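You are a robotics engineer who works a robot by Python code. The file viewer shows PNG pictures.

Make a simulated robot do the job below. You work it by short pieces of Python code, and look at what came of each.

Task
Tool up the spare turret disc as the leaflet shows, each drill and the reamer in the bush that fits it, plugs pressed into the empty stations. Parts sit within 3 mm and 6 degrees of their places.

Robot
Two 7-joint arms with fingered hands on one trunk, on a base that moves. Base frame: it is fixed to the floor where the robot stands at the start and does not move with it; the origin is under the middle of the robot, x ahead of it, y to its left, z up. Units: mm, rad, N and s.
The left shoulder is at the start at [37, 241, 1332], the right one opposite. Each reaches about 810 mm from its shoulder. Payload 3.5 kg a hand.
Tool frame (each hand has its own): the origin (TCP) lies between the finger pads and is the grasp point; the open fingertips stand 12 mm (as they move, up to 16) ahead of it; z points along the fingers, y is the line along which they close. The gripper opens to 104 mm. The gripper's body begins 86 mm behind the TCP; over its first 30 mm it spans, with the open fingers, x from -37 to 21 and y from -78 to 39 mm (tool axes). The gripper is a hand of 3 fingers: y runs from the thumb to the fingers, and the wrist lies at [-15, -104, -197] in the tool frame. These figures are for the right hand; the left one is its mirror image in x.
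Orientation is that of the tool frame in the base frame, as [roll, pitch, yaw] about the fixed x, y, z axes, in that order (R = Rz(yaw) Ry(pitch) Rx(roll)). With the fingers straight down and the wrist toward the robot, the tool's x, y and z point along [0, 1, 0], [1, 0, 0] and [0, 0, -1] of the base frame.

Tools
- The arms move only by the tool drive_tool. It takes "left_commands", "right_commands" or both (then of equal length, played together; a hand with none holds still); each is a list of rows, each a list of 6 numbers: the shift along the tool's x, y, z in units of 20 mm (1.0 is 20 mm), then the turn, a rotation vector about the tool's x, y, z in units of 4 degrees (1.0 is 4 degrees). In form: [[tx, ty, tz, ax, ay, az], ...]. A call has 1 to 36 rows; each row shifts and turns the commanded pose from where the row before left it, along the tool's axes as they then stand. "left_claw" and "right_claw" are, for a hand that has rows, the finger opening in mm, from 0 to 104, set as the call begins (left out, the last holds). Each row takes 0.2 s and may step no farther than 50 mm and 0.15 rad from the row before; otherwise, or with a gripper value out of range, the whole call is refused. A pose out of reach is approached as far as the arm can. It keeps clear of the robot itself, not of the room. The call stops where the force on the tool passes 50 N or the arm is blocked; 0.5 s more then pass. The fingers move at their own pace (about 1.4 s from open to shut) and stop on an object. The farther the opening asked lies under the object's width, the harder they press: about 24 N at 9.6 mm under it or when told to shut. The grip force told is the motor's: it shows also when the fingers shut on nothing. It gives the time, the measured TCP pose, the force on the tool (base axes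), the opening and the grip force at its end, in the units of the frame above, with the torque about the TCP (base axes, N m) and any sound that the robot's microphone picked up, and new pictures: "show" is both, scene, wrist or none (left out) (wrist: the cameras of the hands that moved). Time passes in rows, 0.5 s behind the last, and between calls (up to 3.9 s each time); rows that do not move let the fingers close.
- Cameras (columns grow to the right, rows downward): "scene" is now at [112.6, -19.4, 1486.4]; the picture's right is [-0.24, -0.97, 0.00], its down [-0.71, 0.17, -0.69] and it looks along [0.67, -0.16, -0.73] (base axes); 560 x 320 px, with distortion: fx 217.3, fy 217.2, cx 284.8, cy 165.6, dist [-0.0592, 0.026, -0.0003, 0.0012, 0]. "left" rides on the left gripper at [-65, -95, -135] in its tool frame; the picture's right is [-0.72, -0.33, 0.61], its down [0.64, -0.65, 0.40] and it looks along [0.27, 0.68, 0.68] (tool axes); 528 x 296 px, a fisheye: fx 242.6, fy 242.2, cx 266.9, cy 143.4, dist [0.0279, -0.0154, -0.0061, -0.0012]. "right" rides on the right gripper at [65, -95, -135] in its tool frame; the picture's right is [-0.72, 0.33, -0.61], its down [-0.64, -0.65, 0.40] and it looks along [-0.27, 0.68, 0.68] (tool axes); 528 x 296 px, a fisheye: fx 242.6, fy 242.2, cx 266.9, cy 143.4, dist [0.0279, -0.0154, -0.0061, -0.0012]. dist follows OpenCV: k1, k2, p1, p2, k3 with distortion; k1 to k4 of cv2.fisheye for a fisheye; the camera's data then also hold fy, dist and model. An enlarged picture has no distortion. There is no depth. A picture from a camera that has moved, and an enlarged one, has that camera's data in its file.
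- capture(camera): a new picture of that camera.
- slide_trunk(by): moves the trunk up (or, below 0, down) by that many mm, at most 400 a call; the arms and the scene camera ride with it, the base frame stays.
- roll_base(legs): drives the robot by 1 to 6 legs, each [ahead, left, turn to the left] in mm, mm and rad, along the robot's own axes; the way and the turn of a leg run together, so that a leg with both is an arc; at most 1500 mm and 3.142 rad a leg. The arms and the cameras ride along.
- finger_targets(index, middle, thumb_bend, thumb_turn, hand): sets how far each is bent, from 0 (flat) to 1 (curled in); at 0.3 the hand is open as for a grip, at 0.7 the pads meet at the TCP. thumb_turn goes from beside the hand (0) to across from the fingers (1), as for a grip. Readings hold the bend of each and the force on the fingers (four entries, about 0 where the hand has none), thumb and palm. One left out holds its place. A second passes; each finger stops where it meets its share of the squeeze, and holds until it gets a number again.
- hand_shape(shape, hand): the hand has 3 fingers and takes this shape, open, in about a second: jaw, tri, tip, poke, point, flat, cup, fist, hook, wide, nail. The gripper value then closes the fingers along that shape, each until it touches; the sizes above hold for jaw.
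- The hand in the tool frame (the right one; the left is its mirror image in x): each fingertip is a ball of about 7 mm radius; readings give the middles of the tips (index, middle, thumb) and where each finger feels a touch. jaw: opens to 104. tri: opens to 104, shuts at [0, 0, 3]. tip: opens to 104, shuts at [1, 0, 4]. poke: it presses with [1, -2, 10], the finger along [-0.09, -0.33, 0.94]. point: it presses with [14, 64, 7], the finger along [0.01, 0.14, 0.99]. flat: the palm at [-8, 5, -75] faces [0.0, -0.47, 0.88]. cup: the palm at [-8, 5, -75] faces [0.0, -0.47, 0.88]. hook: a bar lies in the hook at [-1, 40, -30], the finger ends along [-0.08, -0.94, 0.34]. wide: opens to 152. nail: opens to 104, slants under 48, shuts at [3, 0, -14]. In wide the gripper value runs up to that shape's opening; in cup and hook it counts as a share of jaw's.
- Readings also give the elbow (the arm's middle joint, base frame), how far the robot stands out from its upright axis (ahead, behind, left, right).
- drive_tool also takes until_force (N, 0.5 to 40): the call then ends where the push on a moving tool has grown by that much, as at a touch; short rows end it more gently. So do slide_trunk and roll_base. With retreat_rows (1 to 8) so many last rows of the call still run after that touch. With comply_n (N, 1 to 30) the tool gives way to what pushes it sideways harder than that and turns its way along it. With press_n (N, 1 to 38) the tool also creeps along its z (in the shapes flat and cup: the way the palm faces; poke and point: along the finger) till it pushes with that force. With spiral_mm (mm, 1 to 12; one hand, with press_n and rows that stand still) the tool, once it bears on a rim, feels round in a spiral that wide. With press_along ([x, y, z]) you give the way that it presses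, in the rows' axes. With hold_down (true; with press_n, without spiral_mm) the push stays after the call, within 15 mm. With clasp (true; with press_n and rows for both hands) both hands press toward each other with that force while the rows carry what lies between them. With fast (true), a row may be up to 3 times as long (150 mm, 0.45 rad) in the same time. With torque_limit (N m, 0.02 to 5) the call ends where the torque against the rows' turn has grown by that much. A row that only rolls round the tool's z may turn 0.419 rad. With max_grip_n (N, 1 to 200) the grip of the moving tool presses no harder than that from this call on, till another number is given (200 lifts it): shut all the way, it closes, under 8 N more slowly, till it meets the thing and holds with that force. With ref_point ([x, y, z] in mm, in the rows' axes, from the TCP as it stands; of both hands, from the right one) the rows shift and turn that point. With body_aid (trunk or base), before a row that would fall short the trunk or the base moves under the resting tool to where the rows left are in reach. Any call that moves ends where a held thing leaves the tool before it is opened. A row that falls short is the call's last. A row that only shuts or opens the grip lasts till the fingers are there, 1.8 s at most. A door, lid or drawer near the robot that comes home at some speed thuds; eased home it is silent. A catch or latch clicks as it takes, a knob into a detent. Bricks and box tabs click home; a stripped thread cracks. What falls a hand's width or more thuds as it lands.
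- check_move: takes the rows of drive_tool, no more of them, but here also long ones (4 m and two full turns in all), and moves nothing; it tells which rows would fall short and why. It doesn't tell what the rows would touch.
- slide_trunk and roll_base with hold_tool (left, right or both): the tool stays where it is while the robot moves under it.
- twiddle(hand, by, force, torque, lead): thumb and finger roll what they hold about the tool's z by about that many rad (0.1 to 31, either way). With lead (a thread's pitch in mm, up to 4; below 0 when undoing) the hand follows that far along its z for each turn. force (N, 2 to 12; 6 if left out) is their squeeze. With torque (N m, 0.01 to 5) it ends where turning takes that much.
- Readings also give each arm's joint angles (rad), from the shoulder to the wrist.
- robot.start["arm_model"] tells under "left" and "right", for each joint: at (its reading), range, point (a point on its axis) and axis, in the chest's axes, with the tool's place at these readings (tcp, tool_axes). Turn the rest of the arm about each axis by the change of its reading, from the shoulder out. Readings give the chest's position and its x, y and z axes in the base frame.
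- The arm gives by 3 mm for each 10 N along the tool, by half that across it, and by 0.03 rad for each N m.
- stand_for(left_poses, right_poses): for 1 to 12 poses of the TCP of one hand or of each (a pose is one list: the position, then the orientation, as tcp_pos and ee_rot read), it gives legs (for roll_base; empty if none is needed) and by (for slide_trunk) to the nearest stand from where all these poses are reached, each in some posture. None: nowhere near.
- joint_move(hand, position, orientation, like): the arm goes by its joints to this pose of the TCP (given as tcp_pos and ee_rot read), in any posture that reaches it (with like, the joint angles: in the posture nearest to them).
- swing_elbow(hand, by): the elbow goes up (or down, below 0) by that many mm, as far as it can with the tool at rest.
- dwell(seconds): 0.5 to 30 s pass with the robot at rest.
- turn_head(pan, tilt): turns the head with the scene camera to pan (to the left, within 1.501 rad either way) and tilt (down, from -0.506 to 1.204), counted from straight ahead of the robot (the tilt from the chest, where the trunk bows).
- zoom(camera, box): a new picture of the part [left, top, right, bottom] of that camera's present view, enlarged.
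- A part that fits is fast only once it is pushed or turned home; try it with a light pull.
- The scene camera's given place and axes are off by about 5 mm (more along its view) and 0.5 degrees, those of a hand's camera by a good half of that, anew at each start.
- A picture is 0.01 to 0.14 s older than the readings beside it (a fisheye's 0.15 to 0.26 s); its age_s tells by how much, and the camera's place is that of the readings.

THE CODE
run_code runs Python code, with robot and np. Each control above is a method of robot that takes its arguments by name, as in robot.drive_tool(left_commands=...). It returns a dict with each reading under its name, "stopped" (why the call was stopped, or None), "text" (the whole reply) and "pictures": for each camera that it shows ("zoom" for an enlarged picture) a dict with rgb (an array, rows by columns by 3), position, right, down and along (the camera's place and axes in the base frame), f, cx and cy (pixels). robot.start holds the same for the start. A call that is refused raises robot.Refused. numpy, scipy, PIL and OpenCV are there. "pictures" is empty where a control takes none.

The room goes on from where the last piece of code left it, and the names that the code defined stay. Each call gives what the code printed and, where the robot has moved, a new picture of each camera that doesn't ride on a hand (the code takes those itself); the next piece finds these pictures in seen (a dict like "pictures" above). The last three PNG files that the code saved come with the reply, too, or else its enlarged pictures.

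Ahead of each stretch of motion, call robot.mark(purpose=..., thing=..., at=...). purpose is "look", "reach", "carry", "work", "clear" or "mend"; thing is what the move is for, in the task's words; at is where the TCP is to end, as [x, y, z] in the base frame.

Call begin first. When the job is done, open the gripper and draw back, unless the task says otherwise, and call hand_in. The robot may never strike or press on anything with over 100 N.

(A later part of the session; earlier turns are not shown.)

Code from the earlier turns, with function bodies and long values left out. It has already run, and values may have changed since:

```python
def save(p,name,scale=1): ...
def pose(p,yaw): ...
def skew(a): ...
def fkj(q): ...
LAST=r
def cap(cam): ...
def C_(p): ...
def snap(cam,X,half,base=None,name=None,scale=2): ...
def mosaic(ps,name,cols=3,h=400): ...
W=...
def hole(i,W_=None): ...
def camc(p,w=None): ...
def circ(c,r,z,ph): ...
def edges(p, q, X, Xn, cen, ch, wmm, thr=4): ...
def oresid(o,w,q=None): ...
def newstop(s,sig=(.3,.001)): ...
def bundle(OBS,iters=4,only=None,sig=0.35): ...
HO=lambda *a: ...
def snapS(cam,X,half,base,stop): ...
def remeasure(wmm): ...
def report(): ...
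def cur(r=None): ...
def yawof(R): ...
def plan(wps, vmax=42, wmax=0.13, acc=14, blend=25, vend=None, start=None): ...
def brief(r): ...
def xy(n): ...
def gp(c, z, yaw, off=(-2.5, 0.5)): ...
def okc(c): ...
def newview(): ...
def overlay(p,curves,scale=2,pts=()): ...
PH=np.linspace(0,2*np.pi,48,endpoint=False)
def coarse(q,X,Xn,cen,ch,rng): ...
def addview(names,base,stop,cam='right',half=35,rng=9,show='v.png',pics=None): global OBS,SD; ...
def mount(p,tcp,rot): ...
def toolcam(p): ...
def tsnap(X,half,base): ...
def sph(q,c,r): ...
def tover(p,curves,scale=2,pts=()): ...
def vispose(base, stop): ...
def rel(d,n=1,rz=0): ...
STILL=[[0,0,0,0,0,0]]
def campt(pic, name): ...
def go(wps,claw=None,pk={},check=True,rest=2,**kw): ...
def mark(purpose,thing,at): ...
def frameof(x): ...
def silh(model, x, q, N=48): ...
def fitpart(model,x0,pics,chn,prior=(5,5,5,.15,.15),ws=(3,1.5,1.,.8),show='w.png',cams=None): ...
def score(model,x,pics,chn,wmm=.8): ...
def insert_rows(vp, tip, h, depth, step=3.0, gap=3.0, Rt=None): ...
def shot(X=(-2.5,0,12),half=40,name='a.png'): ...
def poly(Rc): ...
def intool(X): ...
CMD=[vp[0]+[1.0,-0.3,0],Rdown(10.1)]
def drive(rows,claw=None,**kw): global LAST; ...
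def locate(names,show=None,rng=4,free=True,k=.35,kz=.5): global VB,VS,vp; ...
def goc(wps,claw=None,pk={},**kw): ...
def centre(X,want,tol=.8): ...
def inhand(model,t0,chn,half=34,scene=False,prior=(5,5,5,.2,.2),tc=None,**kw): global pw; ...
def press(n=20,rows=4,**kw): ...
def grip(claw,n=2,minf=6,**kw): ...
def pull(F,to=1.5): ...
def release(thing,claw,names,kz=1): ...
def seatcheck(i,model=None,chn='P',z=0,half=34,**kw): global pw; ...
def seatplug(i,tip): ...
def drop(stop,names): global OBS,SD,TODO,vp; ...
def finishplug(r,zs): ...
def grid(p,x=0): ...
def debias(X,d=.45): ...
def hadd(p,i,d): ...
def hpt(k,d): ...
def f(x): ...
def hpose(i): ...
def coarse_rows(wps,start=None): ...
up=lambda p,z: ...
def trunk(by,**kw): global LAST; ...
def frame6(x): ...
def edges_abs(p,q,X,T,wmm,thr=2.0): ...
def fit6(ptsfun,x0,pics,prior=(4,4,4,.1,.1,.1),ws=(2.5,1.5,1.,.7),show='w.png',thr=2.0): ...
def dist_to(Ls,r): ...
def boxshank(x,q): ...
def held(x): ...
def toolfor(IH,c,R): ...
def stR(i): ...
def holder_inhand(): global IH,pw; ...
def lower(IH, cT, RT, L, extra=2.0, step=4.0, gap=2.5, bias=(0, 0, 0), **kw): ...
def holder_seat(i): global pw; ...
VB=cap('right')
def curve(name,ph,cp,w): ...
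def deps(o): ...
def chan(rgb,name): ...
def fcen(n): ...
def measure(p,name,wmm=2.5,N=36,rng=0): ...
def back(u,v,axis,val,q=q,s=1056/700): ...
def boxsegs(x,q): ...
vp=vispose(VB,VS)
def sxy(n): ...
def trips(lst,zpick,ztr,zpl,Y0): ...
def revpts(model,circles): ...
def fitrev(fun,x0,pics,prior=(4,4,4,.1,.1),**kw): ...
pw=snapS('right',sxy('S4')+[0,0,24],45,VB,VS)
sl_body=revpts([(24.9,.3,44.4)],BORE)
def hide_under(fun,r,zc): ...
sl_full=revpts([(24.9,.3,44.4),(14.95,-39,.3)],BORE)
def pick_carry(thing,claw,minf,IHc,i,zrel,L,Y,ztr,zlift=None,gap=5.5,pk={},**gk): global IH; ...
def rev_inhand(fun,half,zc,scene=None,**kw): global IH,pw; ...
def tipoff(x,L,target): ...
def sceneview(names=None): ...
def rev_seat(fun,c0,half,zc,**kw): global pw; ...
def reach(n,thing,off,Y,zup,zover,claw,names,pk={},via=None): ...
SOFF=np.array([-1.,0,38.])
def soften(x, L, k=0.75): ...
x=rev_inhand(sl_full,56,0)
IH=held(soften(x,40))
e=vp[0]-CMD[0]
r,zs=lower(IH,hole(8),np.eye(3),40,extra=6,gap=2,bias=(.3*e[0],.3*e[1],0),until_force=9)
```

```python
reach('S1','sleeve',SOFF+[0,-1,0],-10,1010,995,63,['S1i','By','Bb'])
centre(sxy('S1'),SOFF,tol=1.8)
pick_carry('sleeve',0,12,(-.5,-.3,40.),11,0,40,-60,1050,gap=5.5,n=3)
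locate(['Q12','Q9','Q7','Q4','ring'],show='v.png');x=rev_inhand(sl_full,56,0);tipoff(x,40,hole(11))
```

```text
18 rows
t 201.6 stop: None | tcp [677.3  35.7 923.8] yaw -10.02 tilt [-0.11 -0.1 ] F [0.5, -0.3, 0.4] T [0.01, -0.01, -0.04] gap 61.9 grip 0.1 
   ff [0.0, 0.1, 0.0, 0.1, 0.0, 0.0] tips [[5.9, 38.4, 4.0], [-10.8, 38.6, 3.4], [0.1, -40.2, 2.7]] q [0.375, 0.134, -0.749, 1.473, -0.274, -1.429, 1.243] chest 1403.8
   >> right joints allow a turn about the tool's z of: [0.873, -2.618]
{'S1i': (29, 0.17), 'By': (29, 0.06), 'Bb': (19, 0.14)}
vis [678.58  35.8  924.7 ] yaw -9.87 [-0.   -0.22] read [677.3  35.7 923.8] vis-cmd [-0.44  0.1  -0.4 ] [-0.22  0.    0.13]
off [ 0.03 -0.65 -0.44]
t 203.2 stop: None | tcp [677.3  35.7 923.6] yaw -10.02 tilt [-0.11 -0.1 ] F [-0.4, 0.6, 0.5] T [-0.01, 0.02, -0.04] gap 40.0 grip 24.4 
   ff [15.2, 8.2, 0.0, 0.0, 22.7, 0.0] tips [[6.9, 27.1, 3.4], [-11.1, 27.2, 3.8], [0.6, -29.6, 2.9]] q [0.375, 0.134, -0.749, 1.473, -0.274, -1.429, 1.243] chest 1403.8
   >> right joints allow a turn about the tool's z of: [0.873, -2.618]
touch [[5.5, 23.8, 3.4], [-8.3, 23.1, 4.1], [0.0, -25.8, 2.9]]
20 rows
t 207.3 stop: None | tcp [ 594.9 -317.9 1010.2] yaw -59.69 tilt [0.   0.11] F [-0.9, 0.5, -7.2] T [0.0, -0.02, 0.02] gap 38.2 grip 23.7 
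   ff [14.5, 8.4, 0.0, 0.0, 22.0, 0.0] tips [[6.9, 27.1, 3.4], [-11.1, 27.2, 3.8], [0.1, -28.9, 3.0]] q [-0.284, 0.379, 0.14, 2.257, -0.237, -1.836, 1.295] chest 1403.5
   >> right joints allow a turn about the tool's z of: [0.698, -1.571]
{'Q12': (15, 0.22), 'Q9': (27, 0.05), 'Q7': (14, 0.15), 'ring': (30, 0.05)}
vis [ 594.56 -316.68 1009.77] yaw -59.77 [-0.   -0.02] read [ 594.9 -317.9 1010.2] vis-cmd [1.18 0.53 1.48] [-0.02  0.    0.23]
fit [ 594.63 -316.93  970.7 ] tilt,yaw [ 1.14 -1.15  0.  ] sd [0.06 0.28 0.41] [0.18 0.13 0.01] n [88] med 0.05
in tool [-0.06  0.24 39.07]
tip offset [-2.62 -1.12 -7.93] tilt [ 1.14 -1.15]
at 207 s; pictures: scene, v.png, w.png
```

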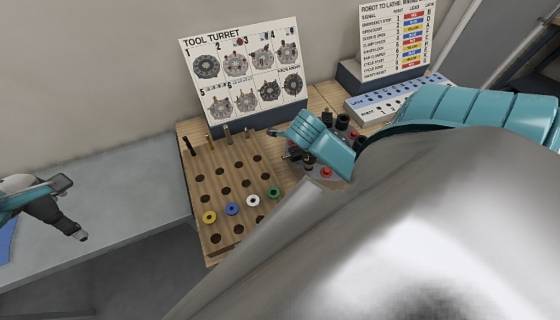

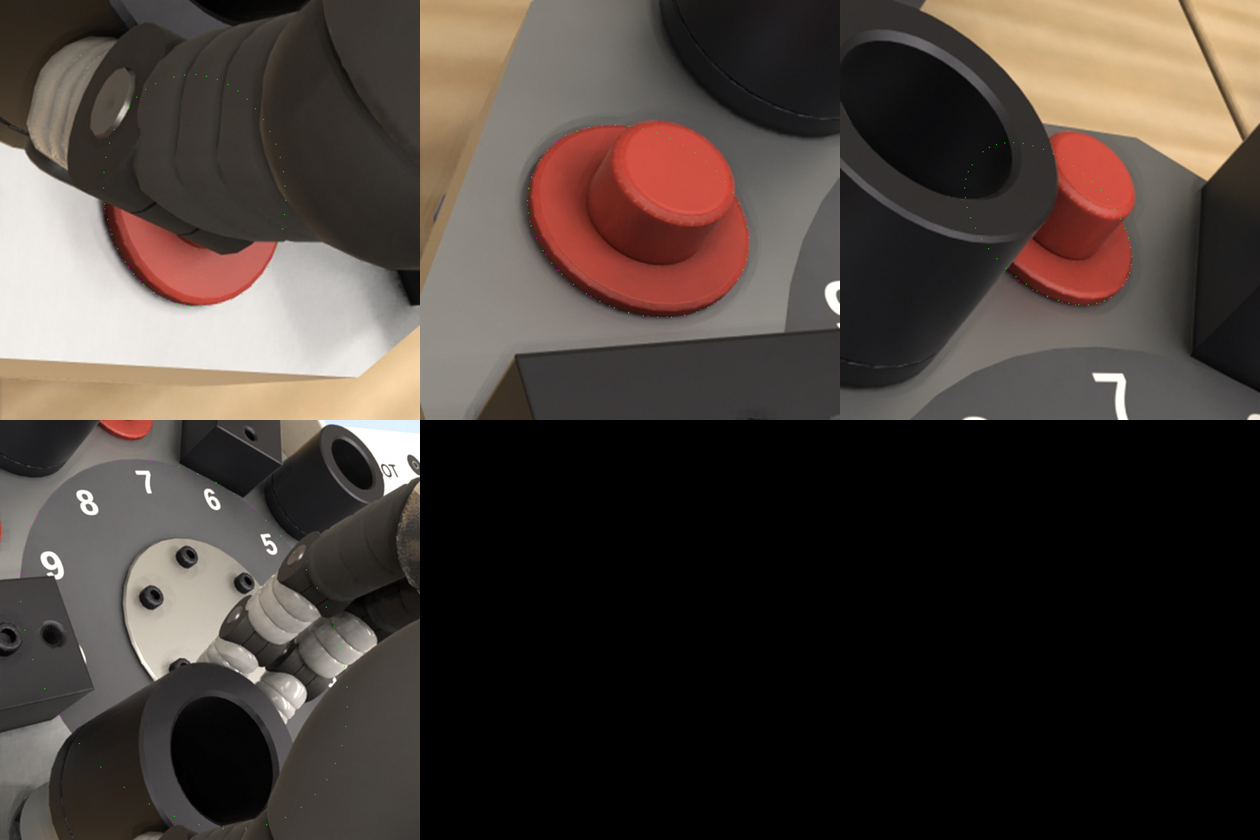

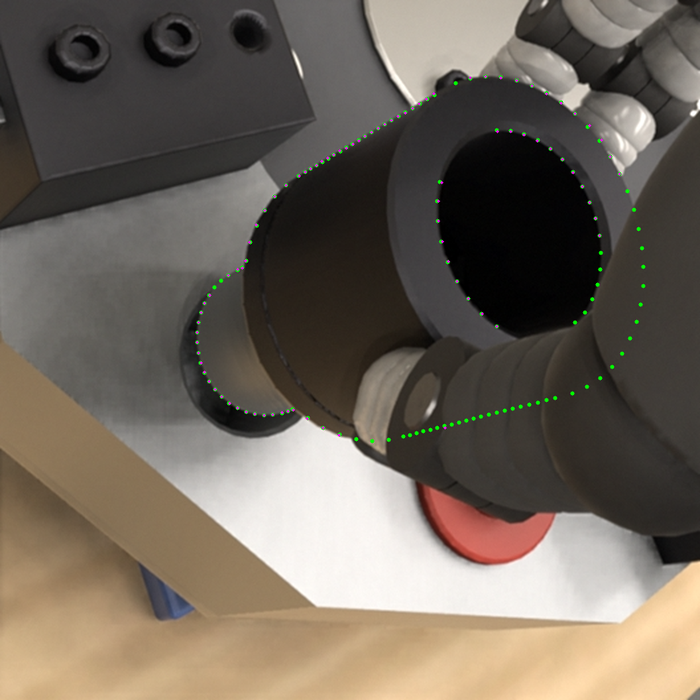

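```python
o=measure(pw,'h11',1.5);print(len(o['ph']),np.round(oresid(o,W),1))
cs=np.cos(o['ph']-np.arctan2(pw['position'][1]-hole(11)[1],pw['position'][0]-hole(11)[0]))>.6;print(np.round(oresid(o,W)[cs],2))
IH=held(soften(x,40));e=vp[0]-CMD[0]
if np.median(np.abs(oresid(o,W)[cs]))<.4:
    r,zs=lower(IH,hole(11),np.eye(3),40,extra=6,gap=2,bias=(.3*e[0],.3*e[1],0),until_force=9)
    if cur()[0][2]-zs<3:
        release('sleeve',60,['Q9','Q7','ring']);rev_seat(sl_body,hole(11),46,22)
    else: shot((-1,0,39),58)
```

```text
12 [ 0.5 -0.1 -0.3 -0.2 -0.1 -0.   0.   0.1  0.2  0.2 -1.  -1.1]
[ 0.49 -0.08 -0.33 -0.19 -0.1  -0.04  0.02  0.09  0.15  0.23]
t 211.3 stop: stopped in row 16 (right hand): the force on the tool changed by as much as was asked; the commanded pose now lies on the row's line, as far along as the tool got | tcp [ 592.8 -318.4  961.5] yaw -59.69 tilt [-1.24 -0.83] F [1.3, 0.2, -4.7] T [0.04, -0.01, 0.01] gap 37.5 grip 24.2 
   ff [15.2, 9.4, 0.0, 0.1, 22.9, 0.0] tips [[6.9, 26.4, 4.0], [-11.1, 27.2, 3.8], [0.9, -29.0, 2.8]] q [-0.304, 0.342, 0.096, 2.114, -0.288, -1.698, 1.344] chest 1403.5
   >> right joints allow a turn about the tool's z of: [1.047, -1.745]
   >> stopped in row 16 (right hand): the force on the tool changed by as much as was asked; the commanded pose now lies on the row's line, as far along as the tool got
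above seat -0.3390751791357616
t 212.8 stop: None | tcp [ 592.  -316.9  960.6] yaw -59.69 tilt [-1.24 -0.83] F [-0.7, -0.4, -0.1] T [0.0, 0.02, 0.0] gap 60.7 grip 0.0 
   ff [0.1, 0.0, 0.0, 0.0, 0.1, 0.0] tips [[7.3, 37.0, 4.0], [-10.6, 36.8, 3.8], [0.1, -37.3, 3.7]] q [-0.305, 0.34, 0.094, 2.114, -0.291, -1.696, 1.346] chest 1403.5
   >> right joints allow a turn about the tool's z of: [1.047, -1.745]
{'Q9': (27, 0.18), 'Q7': (15, 0.18), 'ring': (26, 0.1)}
vis [ 593.37 -317.43  960.41] yaw -59.76 [-1.02 -0.88] read [ 592.  -316.9  960.6] vis-cmd [ 0.78 -0.6   1.5 ] [-0.02  0.16  0.2 ]
fit [ 593.42 -317.63  922.81] tilt,yaw [ 0.67 -0.03  0.  ] sd [0.16 0.29 0.36] [0.26 0.31 0.01] n [73] med 0.05
seat [ 0.61 -0.33  0.04]
at 213 s; pictures: scene, w.png
```

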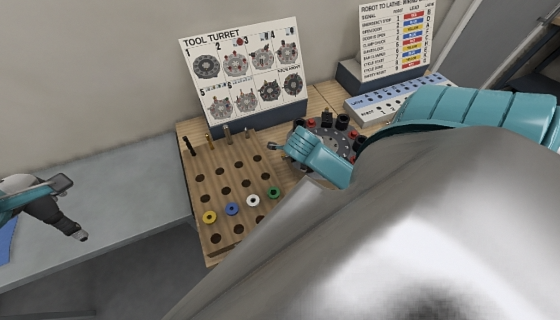

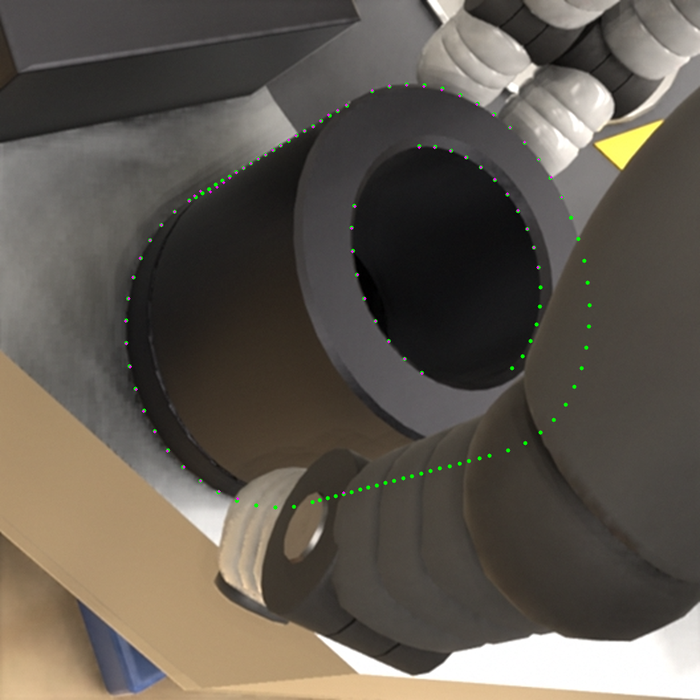

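```python
BOFF=np.array([-1.,-.3,12.4])
reach('Bg','green bush',BOFF+[0,0,1.5],0,1005,960,54,['Bg','Bw','Bb'],via=([585,-230,1000],-20))
print(intool(sxy('Bg')))
pw=snapS('right',sxy('Bg')+[0,0,8],36,VB,VS);save(pw,'a.png',2)
```

```text
16 rows
t 216.1 stop: None | tcp [ 578.5 -170.8  901.7] yaw -0.28 tilt [-0.15 -0.11] F [-1.0, -0.7, -0.2] T [-0.01, -0.01, -0.01] gap 53.2 grip 0.0 
   ff [0.0, 0.0, 0.0, 0.0, 0.1, 0.0] tips [[5.8, 34.2, 3.9], [-11.0, 33.6, 3.9], [-0.3, -34.4, 3.7]] q [-0.365, 0.508, -0.29, 2.051, -0.18, -1.082, 0.937] chest 1404.0
   >> right joints allow a turn about the tool's z of: [1.047, -1.047]
{'Bg': (26, 0.04), 'Bw': (36, 0.07), 'Bb': (36, 0.06)}
vis [ 579.61 -170.84  902.9 ] yaw -0.18 [-0.08 -0.08] read [ 578.5 -170.8  901.7] vis-cmd [ 0.04 -0.12  1.86] [-0.08  0.08 -0.18]
[-0.85 -0.26 15.73]
at 216 s; pictures: scene, a.png
```

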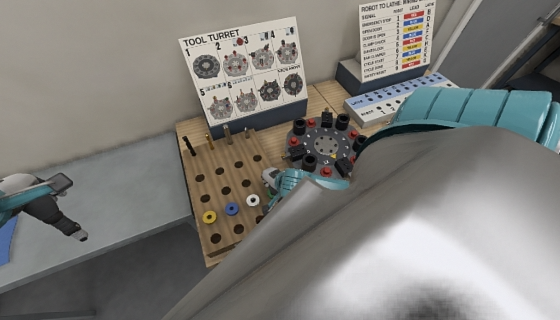

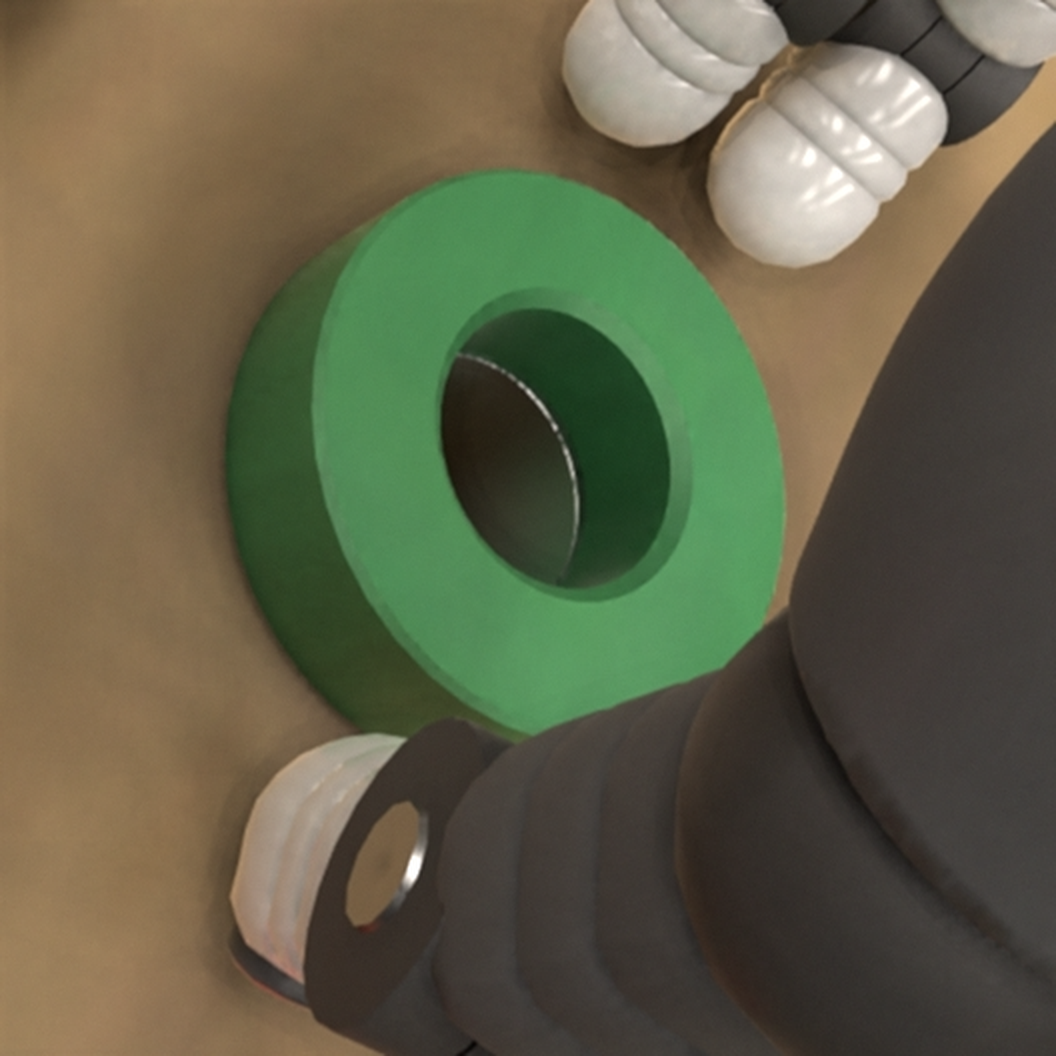

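```python
drive(rel([0,0,3.7],1)+STILL)
print(LAST.get('right_touch'))
ok=grip(22,n=3,minf=8);print(ok)
locate(['Bw','Bb'],free=False)
pw=snapS('right',sxy('Bg')+[0,0,8],36,VB,VS)
def bushpts(rb,L=None):
    return revpts([(20.9,.3,11.6)]+([(15.9,-L+1,.3)] if L else []),[(rb,10.8,110,250)])
x=fitrev(bushpts(8.2),np.r_[sxy('Bg'),0,0],[pw],thr=1.2);print(x[:3]-sxy('Bg'),intool(x[:3]))
```

```text
t 217.5 stop: None | tcp [ 579.4 -170.5  898.5] yaw -0.22 tilt [-0.03 -0.17] F [-0.1, -0.3, 1.8] T [0.05, -0.08, -0.01] gap 53.5 grip 0.0 
   ff [2.0, 0.1, 0.0, 0.0, 0.1, 0.0] tips [[5.8, 34.2, 3.9], [-11.0, 33.6, 3.9], [-0.3, -34.4, 3.7]] q [-0.365, 0.503, -0.291, 2.033, -0.188, -1.065, 0.941] chest 1404.0
   >> right joints allow a turn about the tool's z of: [1.047, -1.047]
[[10.2, 36.5, 11.9], None, None]
t 218.8 stop: None | tcp [ 579.  -170.6  898. ] yaw -0.33 tilt [-0.03 -0.17] F [1.5, -1.9, 2.2] T [0.02, -0.1, 0.02] gap 34.0 grip 23.8 
   ff [16.5, 7.6, 0.0, 0.0, 20.5, 0.0] tips [[6.0, 25.2, 3.7], [-10.9, 24.0, 3.4], [0.5, -24.3, 2.9]] q [-0.37, 0.501, -0.291, 2.035, -0.19, -1.063, 0.944] chest 1404.0
   >> right joints allow a turn about the tool's z of: [1.047, -1.047]
touch [[6.0, 22.1, 5.9], [-8.8, 19.7, 3.4], [1.2, -18.8, 2.4]]
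True
{'Bw': (36, 0.04), 'Bb': (36, 0.06)}
vis [ 578.51 -171.48  898.29] yaw -0.28 [ 0.09 -0.03] read [ 579.  -170.6  898. ] vis-cmd [-1.07 -0.72  0.02] [-0.02 -0.1  -0.25]
fit [ 579.94 -171.08  888.1 ] tilt,yaw [-0.2  -0.85  0.  ] sd [1.78 0.82 2.16] [1.57 2.   0.01] n [34] med 0.04
[0.59 0.62 0.86] [ 0.41  1.41 10.2 ]
at 219 s; pictures: scene, w.png
```

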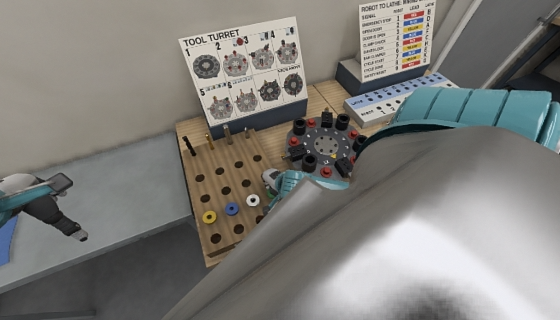

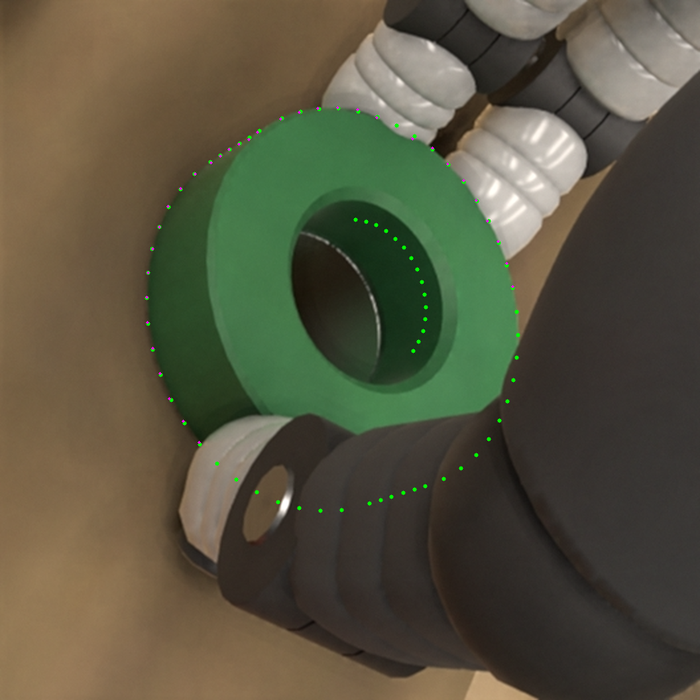

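```python
def carry(thing,IHc,i,zrel,L,Y,ztr,gap=5.5,pk={},via=None):
    global IH
    IH=(np.array(IHc,float),np.diag([1,-1,-1.]));tg=gp(hole(i),W['zD']+zrel+L+gap+IHc[2],Y,IHc[:2]);mark('carry',thing,tg-[0,0,L+gap])
    goc([(up(CMD[0],ztr),CMD[1])]+([via] if via else [])+[(up(tg,ztr),Y),(tg,Y)],pk=dict(dict(blend=28,acc=8,vmax=38,vend=7),**pk))
carry('green bush',(-.5,.5,12),5,45,32,-25,1048)
locate(['Q4','Q7','Q9','ring'],show='v.png')
pw=snapS('right',vp[0]+[0,0,-40],62,VB,VS);save(pw,'a.png',2)
sv=sceneview(['Q9','Q12','Q7','ring']);ps_=snapS('scene',vp[0]+[0,0,-42],66,*sv);save(ps_,'b.png',2)
```

```text
21 rows
t 223.1 stop: None | tcp [ 690.1 -534.8 1015.5] yaw -25.14 tilt [-0.21  0.16] F [-0.4, -1.0, -2.6] T [-0.04, -0.02, 0.04] gap 32.8 grip 24.5 
   ff [14.6, 7.8, 0.0, 0.0, 21.8, 0.1] tips [[6.0, 25.2, 3.7], [-10.9, 24.0, 3.4], [0.5, -24.3, 2.9]] q [-0.529, 0.895, 0.607, 1.587, 0.707, -0.949, 0.517] chest 1404.1
   >> right joints allow a turn about the tool's z of: [2.269, -1.396]
{'Q4': (30, 0.07), 'Q7': (29, 0.05), 'Q9': (28, 0.08), 'ring': (67, 0.13)}
vis [ 689.16 -535.4  1017.65] yaw -25.05 [-0.19  0.02] read [ 690.1 -534.8 1015.5] vis-cmd [-0.54  0.95  0.36] [ 0.02  0.19 -0.05]
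{'Q9': (23, 0.06), 'Q12': (29, 0.04), 'Q7': (25, 0.04), 'ring': (55, 0.09)}
at 223 s; pictures: scene, v.png, a.png, b.png
```

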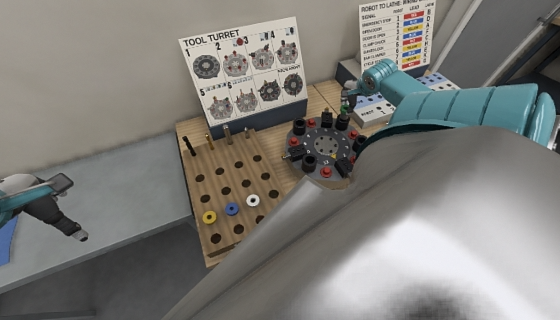

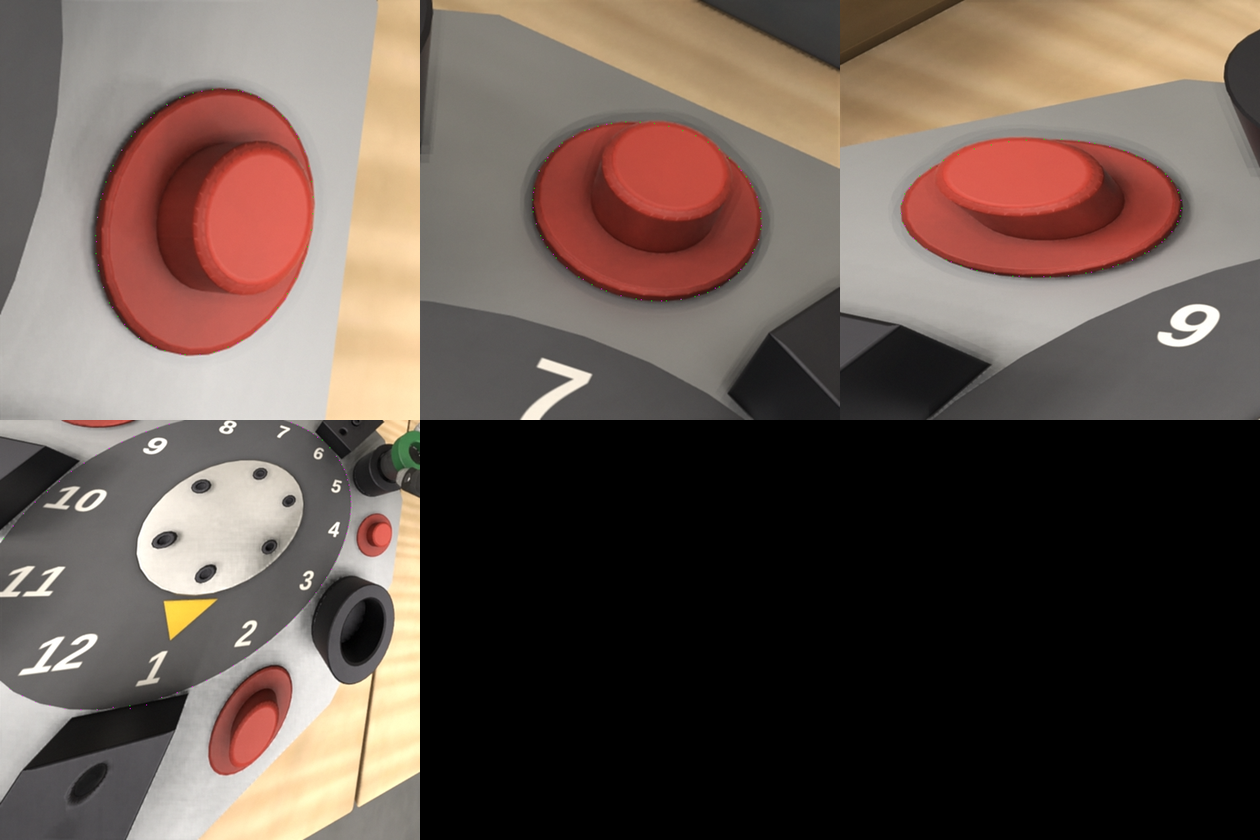

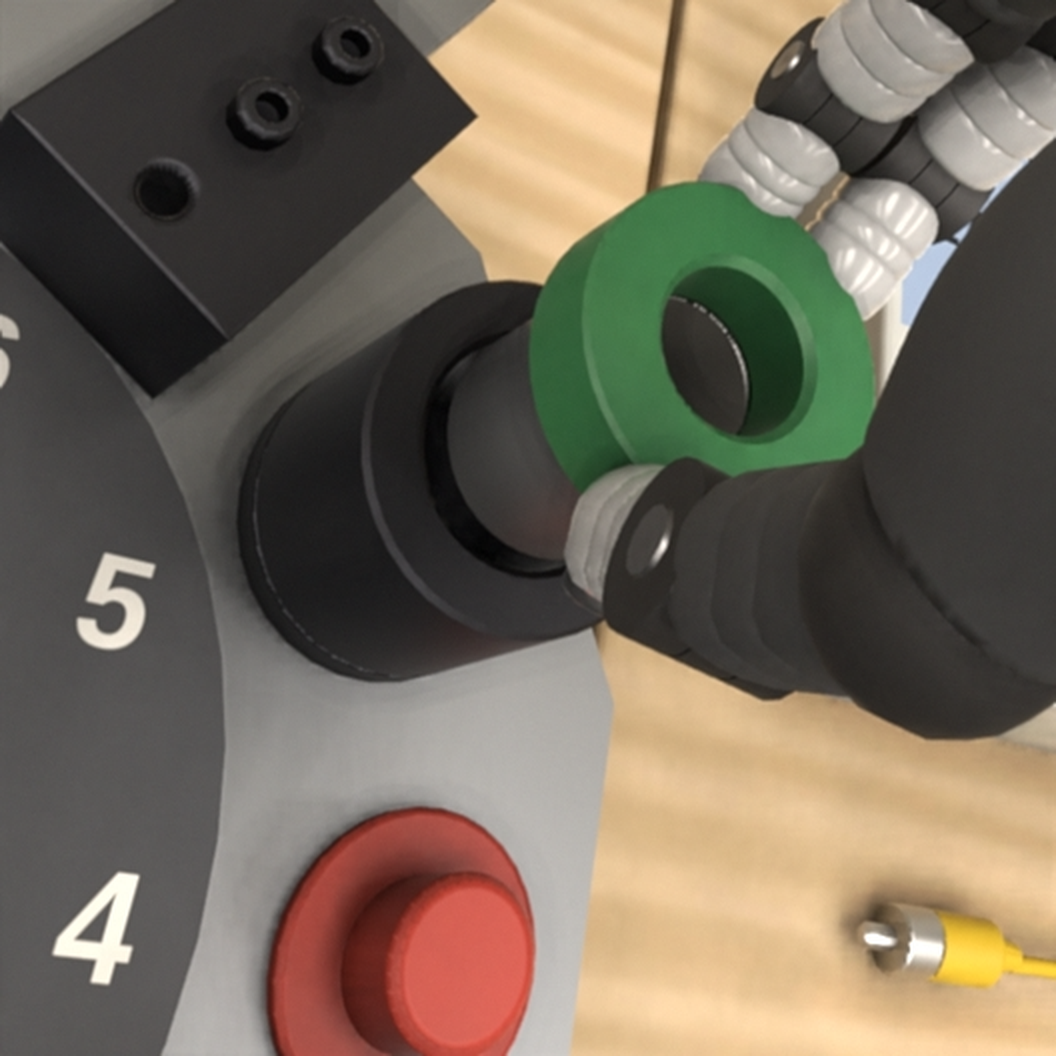

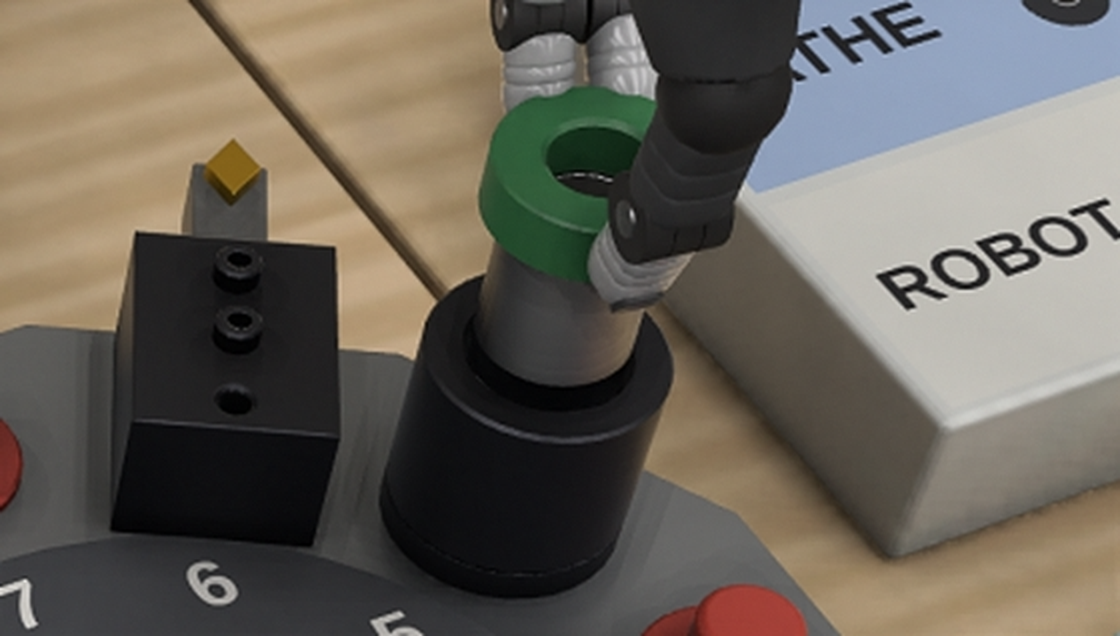

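```python
def bushpts(rb,L=None):
    return revpts([(20.9,.3,11.6)]+([(15.9,-L+1,.3)] if L else []),[(rb,10.6,110,250),(rb+1.1,12,-50,50)] if rb else [])
c0=vp[0]+vp[1]@IH[0]
for L in (30,32,34,36):
    print(L,end=' ');x=fitrev(bushpts(10.2,L),np.r_[c0,0,0],[pw,ps_],thr=1.2,show=None);print('   ',intool(x[:3]))
sl_near=revpts([(24.9,.3,44.4)],[(17.2,44.9,-60,60)])
xs=fitrev(sl_near,np.r_[hole(5),0,0],[pw,ps_],prior=(.6,.6,.5,.004,.004),thr=1.2,ws=(1.2,.8),show='v.png');print(xs[:3]-hole(5))
x=fitrev(bushpts(10.2,32),np.r_[c0,0,0],[pw,ps_],thr=1.2)
```

```text
30 fit [ 690.06 -535.11 1007.04] tilt,yaw [0.61 2.43 0.  ] sd [0.21 0.24 0.31] [0.35 0.33 0.01] n [78, 63] med 0.13
    [ 0.65  0.73 10.61]
32 fit [ 690.99 -536.16 1005.77] tilt,yaw [-0.31  1.58  0.  ] sd [0.17 0.2  0.28] [0.26 0.28 0.01] n [78, 84] med 0.13
    [ 0.09  2.02 11.88]
34 fit [ 691.41 -536.75 1005.29] tilt,yaw [-1.62  0.86  0.  ] sd [0.16 0.2  0.28] [0.25 0.24 0.01] n [78, 77] med 0.09
    [-0.26  2.65 12.36]
36 fit [ 691.99 -537.45 1004.54] tilt,yaw [-2.48  0.3   0.  ] sd [0.2  0.24 0.32] [0.29 0.26 0.01] n [77, 67] med 0.13
    [-0.65  3.47 13.11]
fit [ 690.32 -536.66  922.78] tilt,yaw [ 0.68  0.41 -0.  ] sd [0.09 0.13 0.2 ] [0.21 0.18 0.01] n [89, 94] med 0.08
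[ 0.29  0.35 -0.03]
fit [ 690.99 -536.16 1005.77] tilt,yaw [-0.31  1.58  0.  ] sd [0.17 0.2  0.28] [0.26 0.28 0.01] n [78, 84] med 0.13
at 223 s; pictures: v.png, w.png
```

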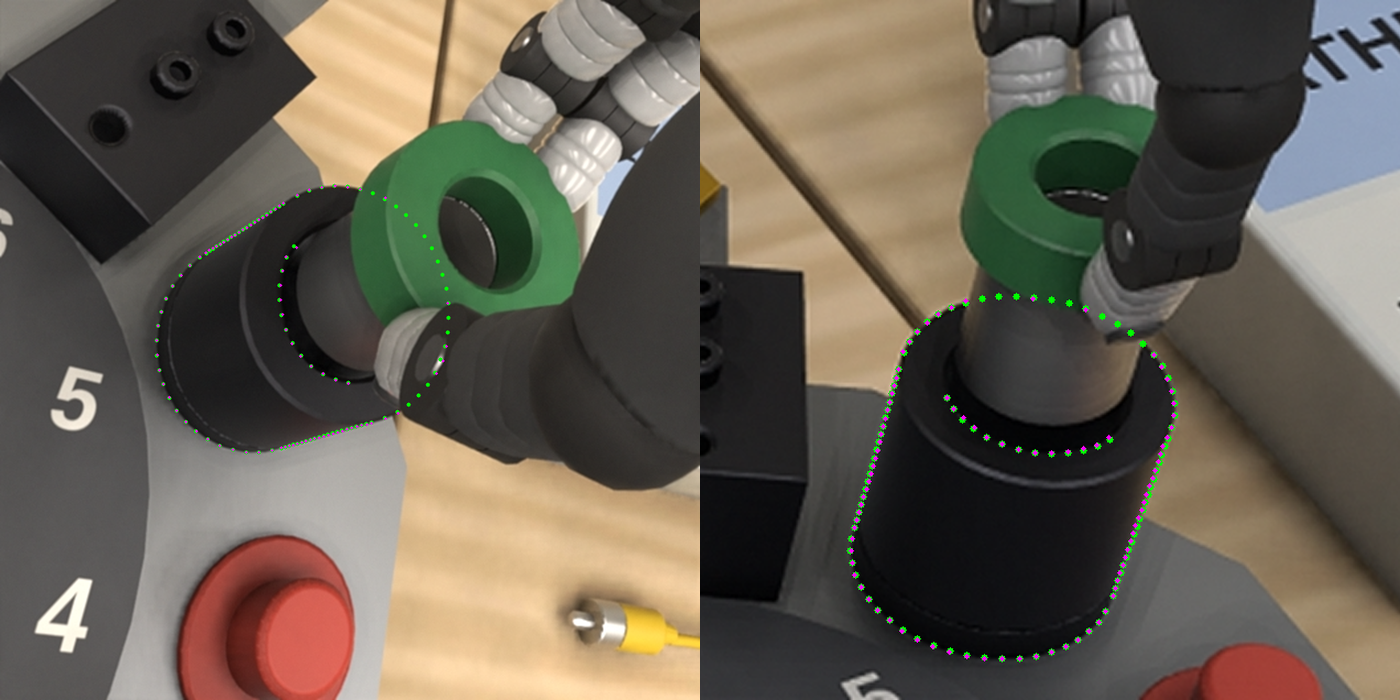

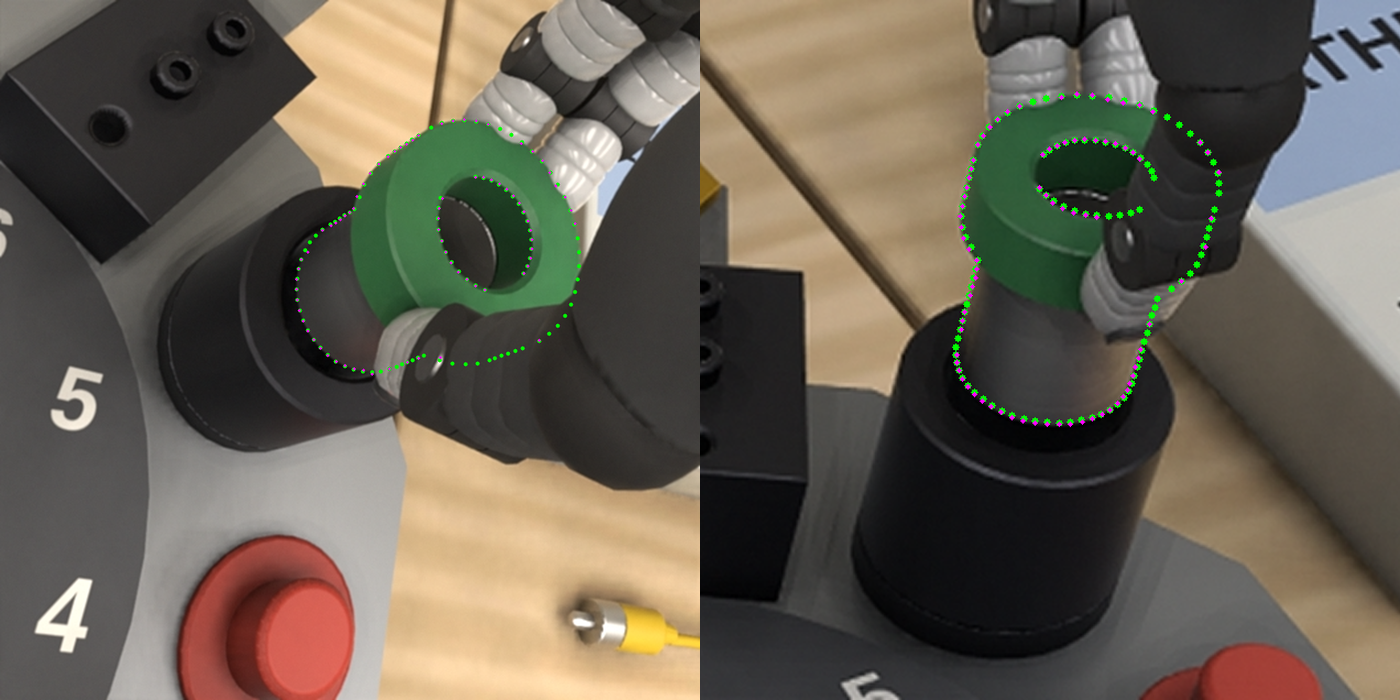

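```python
import inspect
L=33.
c,R=frameof(xs);top=c+R@[0,0,45];top[:2]=(top[:2]+hole(5)[:2]+[.3,0])/2;top[2]=W['zD']+45
print(top);tipoff(x,L,top)
IH=held(soften(x,L,.6));print(IH)
r,zs=lower(IH,top,np.eye(3),L,extra=5,gap=2.5,until_force=7)
```

```text
[ 690.49 -537.1   967.81]
tip offset [ 0.41 -0.76 -4.97] tilt [-0.31  1.58]
(array([-0.13,  1.72, 11.87]), array([[ 0.42,  0.91,  0.01],
       [ 0.91, -0.42,  0.01],
       [ 0.01,  0.  , -1.  ]]))
t 226.6 stop: stopped in row 14 (right hand): the force on the tool changed by as much as was asked; the commanded pose now lies on the row's line, as far along as the tool got | tcp [ 688.5 -537.2  980.1] yaw -25.03 tilt [ 0.95 -0.07] F [-1.7, 0.5, 0.0] T [0.0, 0.02, -0.01] gap 32.1 grip 23.9 
   ff [14.4, 6.7, 0.0, 0.0, 22.2, 0.0] tips [[6.0, 25.2, 3.7], [-11.4, 23.5, 3.8], [0.5, -24.3, 2.9]] q [-0.473, 0.848, 0.527, 1.499, 0.661, -0.841, 0.494] chest 1404.1
   >> right joints allow a turn about the tool's z of: [2.094, -1.396]
   >> stopped in row 14 (right hand): the force on the tool changed by as much as was asked; the commanded pose now lies on the row's line, as far along as the tool got
above seat 0.4391955281300852
at 227 s; pictures: scene
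```

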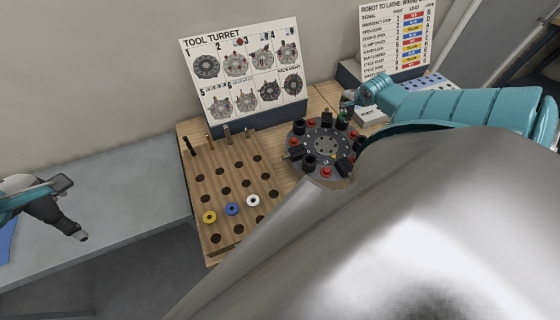

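```python
release('green bush',54,['Q4','Q7','ring'])
xg=rev_seat(bushpts(10.2),top,32,5)
```

```text
t 228.2 stop: None | tcp [ 688.5 -537.3  979.7] yaw -24.97 tilt [ 0.95 -0.07] F [-0.3, 0.4, -0.2] T [0.02, 0.02, -0.03] gap 53.0 grip 0.0 
   ff [0.0, 0.0, 0.0, 0.0, 0.0, 0.0] tips [[6.3, 34.0, 3.6], [-10.9, 34.6, 3.9], [-0.7, -34.7, 3.1]] q [-0.473, 0.848, 0.525, 1.497, 0.661, -0.84, 0.494] chest 1404.1
   >> right joints allow a turn about the tool's z of: [2.094, -1.396]
{'Q4': (29, 0.13), 'Q7': (27, 0.07), 'ring': (70, 0.07)}
vis [ 688.9  -537.01  980.17] yaw -24.95 [ 1.13 -0.09] read [ 688.5 -537.3  979.7] vis-cmd [-0.39 -0.07  1.85] [-0.28 -0.21  0.05]
fit [ 689.75 -536.24  970.93] tilt,yaw [ 0.18  0.58 -0.  ] sd [0.46 0.53 0.73] [0.95 0.92 0.01] n [75] med 0.13
seat [-0.73  0.85  3.13]
at 228 s; pictures: scene, w.png
```

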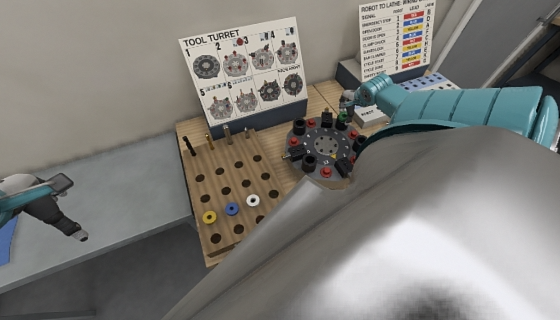

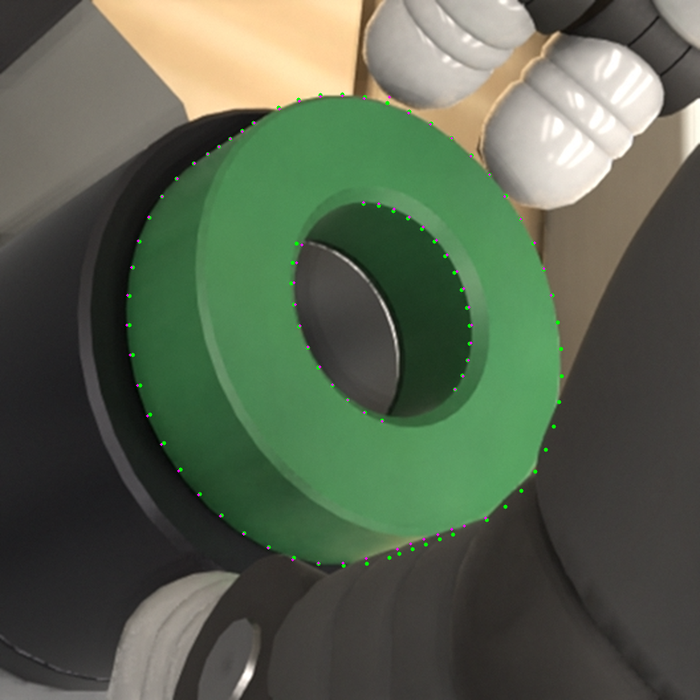

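```python
pw=snapS('right',top+[0,0,-5],45,VB,VS);save(pw,'a.png',1)
sv=sceneview(['Q2','Q4','Q7','Q9','Q12']);ps_=snapS('scene',top+[0,0,-5],45,*sv);save(ps_,'b.png',1)
```

```text
{'Q2': (15, 0.05), 'Q4': (20, 0.03), 'Q7': (25, 0.05), 'Q9': (23, 0.05), 'Q12': (29, 0.05)}
at 228 s; pictures: a.png, b.png
```

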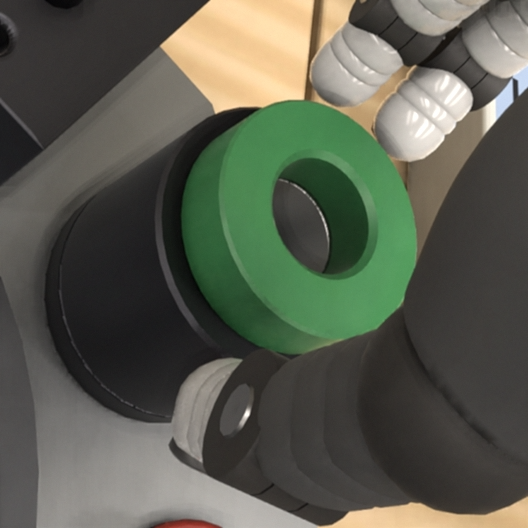

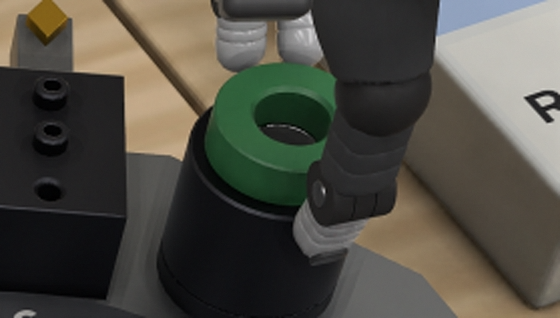

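```python
pw=snapS('right',top+[0,0,0],36,VB,VS);ps_=snapS('scene',top+[0,0,0],40,*sv)
xg=fitrev(bushpts(10.2),np.r_[top,0,0],[pw,ps_],prior=(1,1,3,.03,.03),show=None);print(xg[:3]-top)
cs=[circ(top[:2],25,top[2]-1,PH),circ(top[:2],24,top[2],PH),circ(top[:2],21,top[2],PH),circ(top[:2],20,top[2]+12,PH),circ(top[:2],25,W['zD'],PH)]
mosaic([overlay(pw,cs),overlay(ps_,cs)],'w.png',cols=2,h=700)
```

```text
fit [ 690.3  -536.96  969.91] tilt,yaw [-1.39  0.28 -0.  ] sd [0.26 0.32 0.39] [0.76 0.56 0.01] n [73, 63] med 0.12
[-0.19  0.14  2.1 ]
at 228 s; pictures: w.png
```

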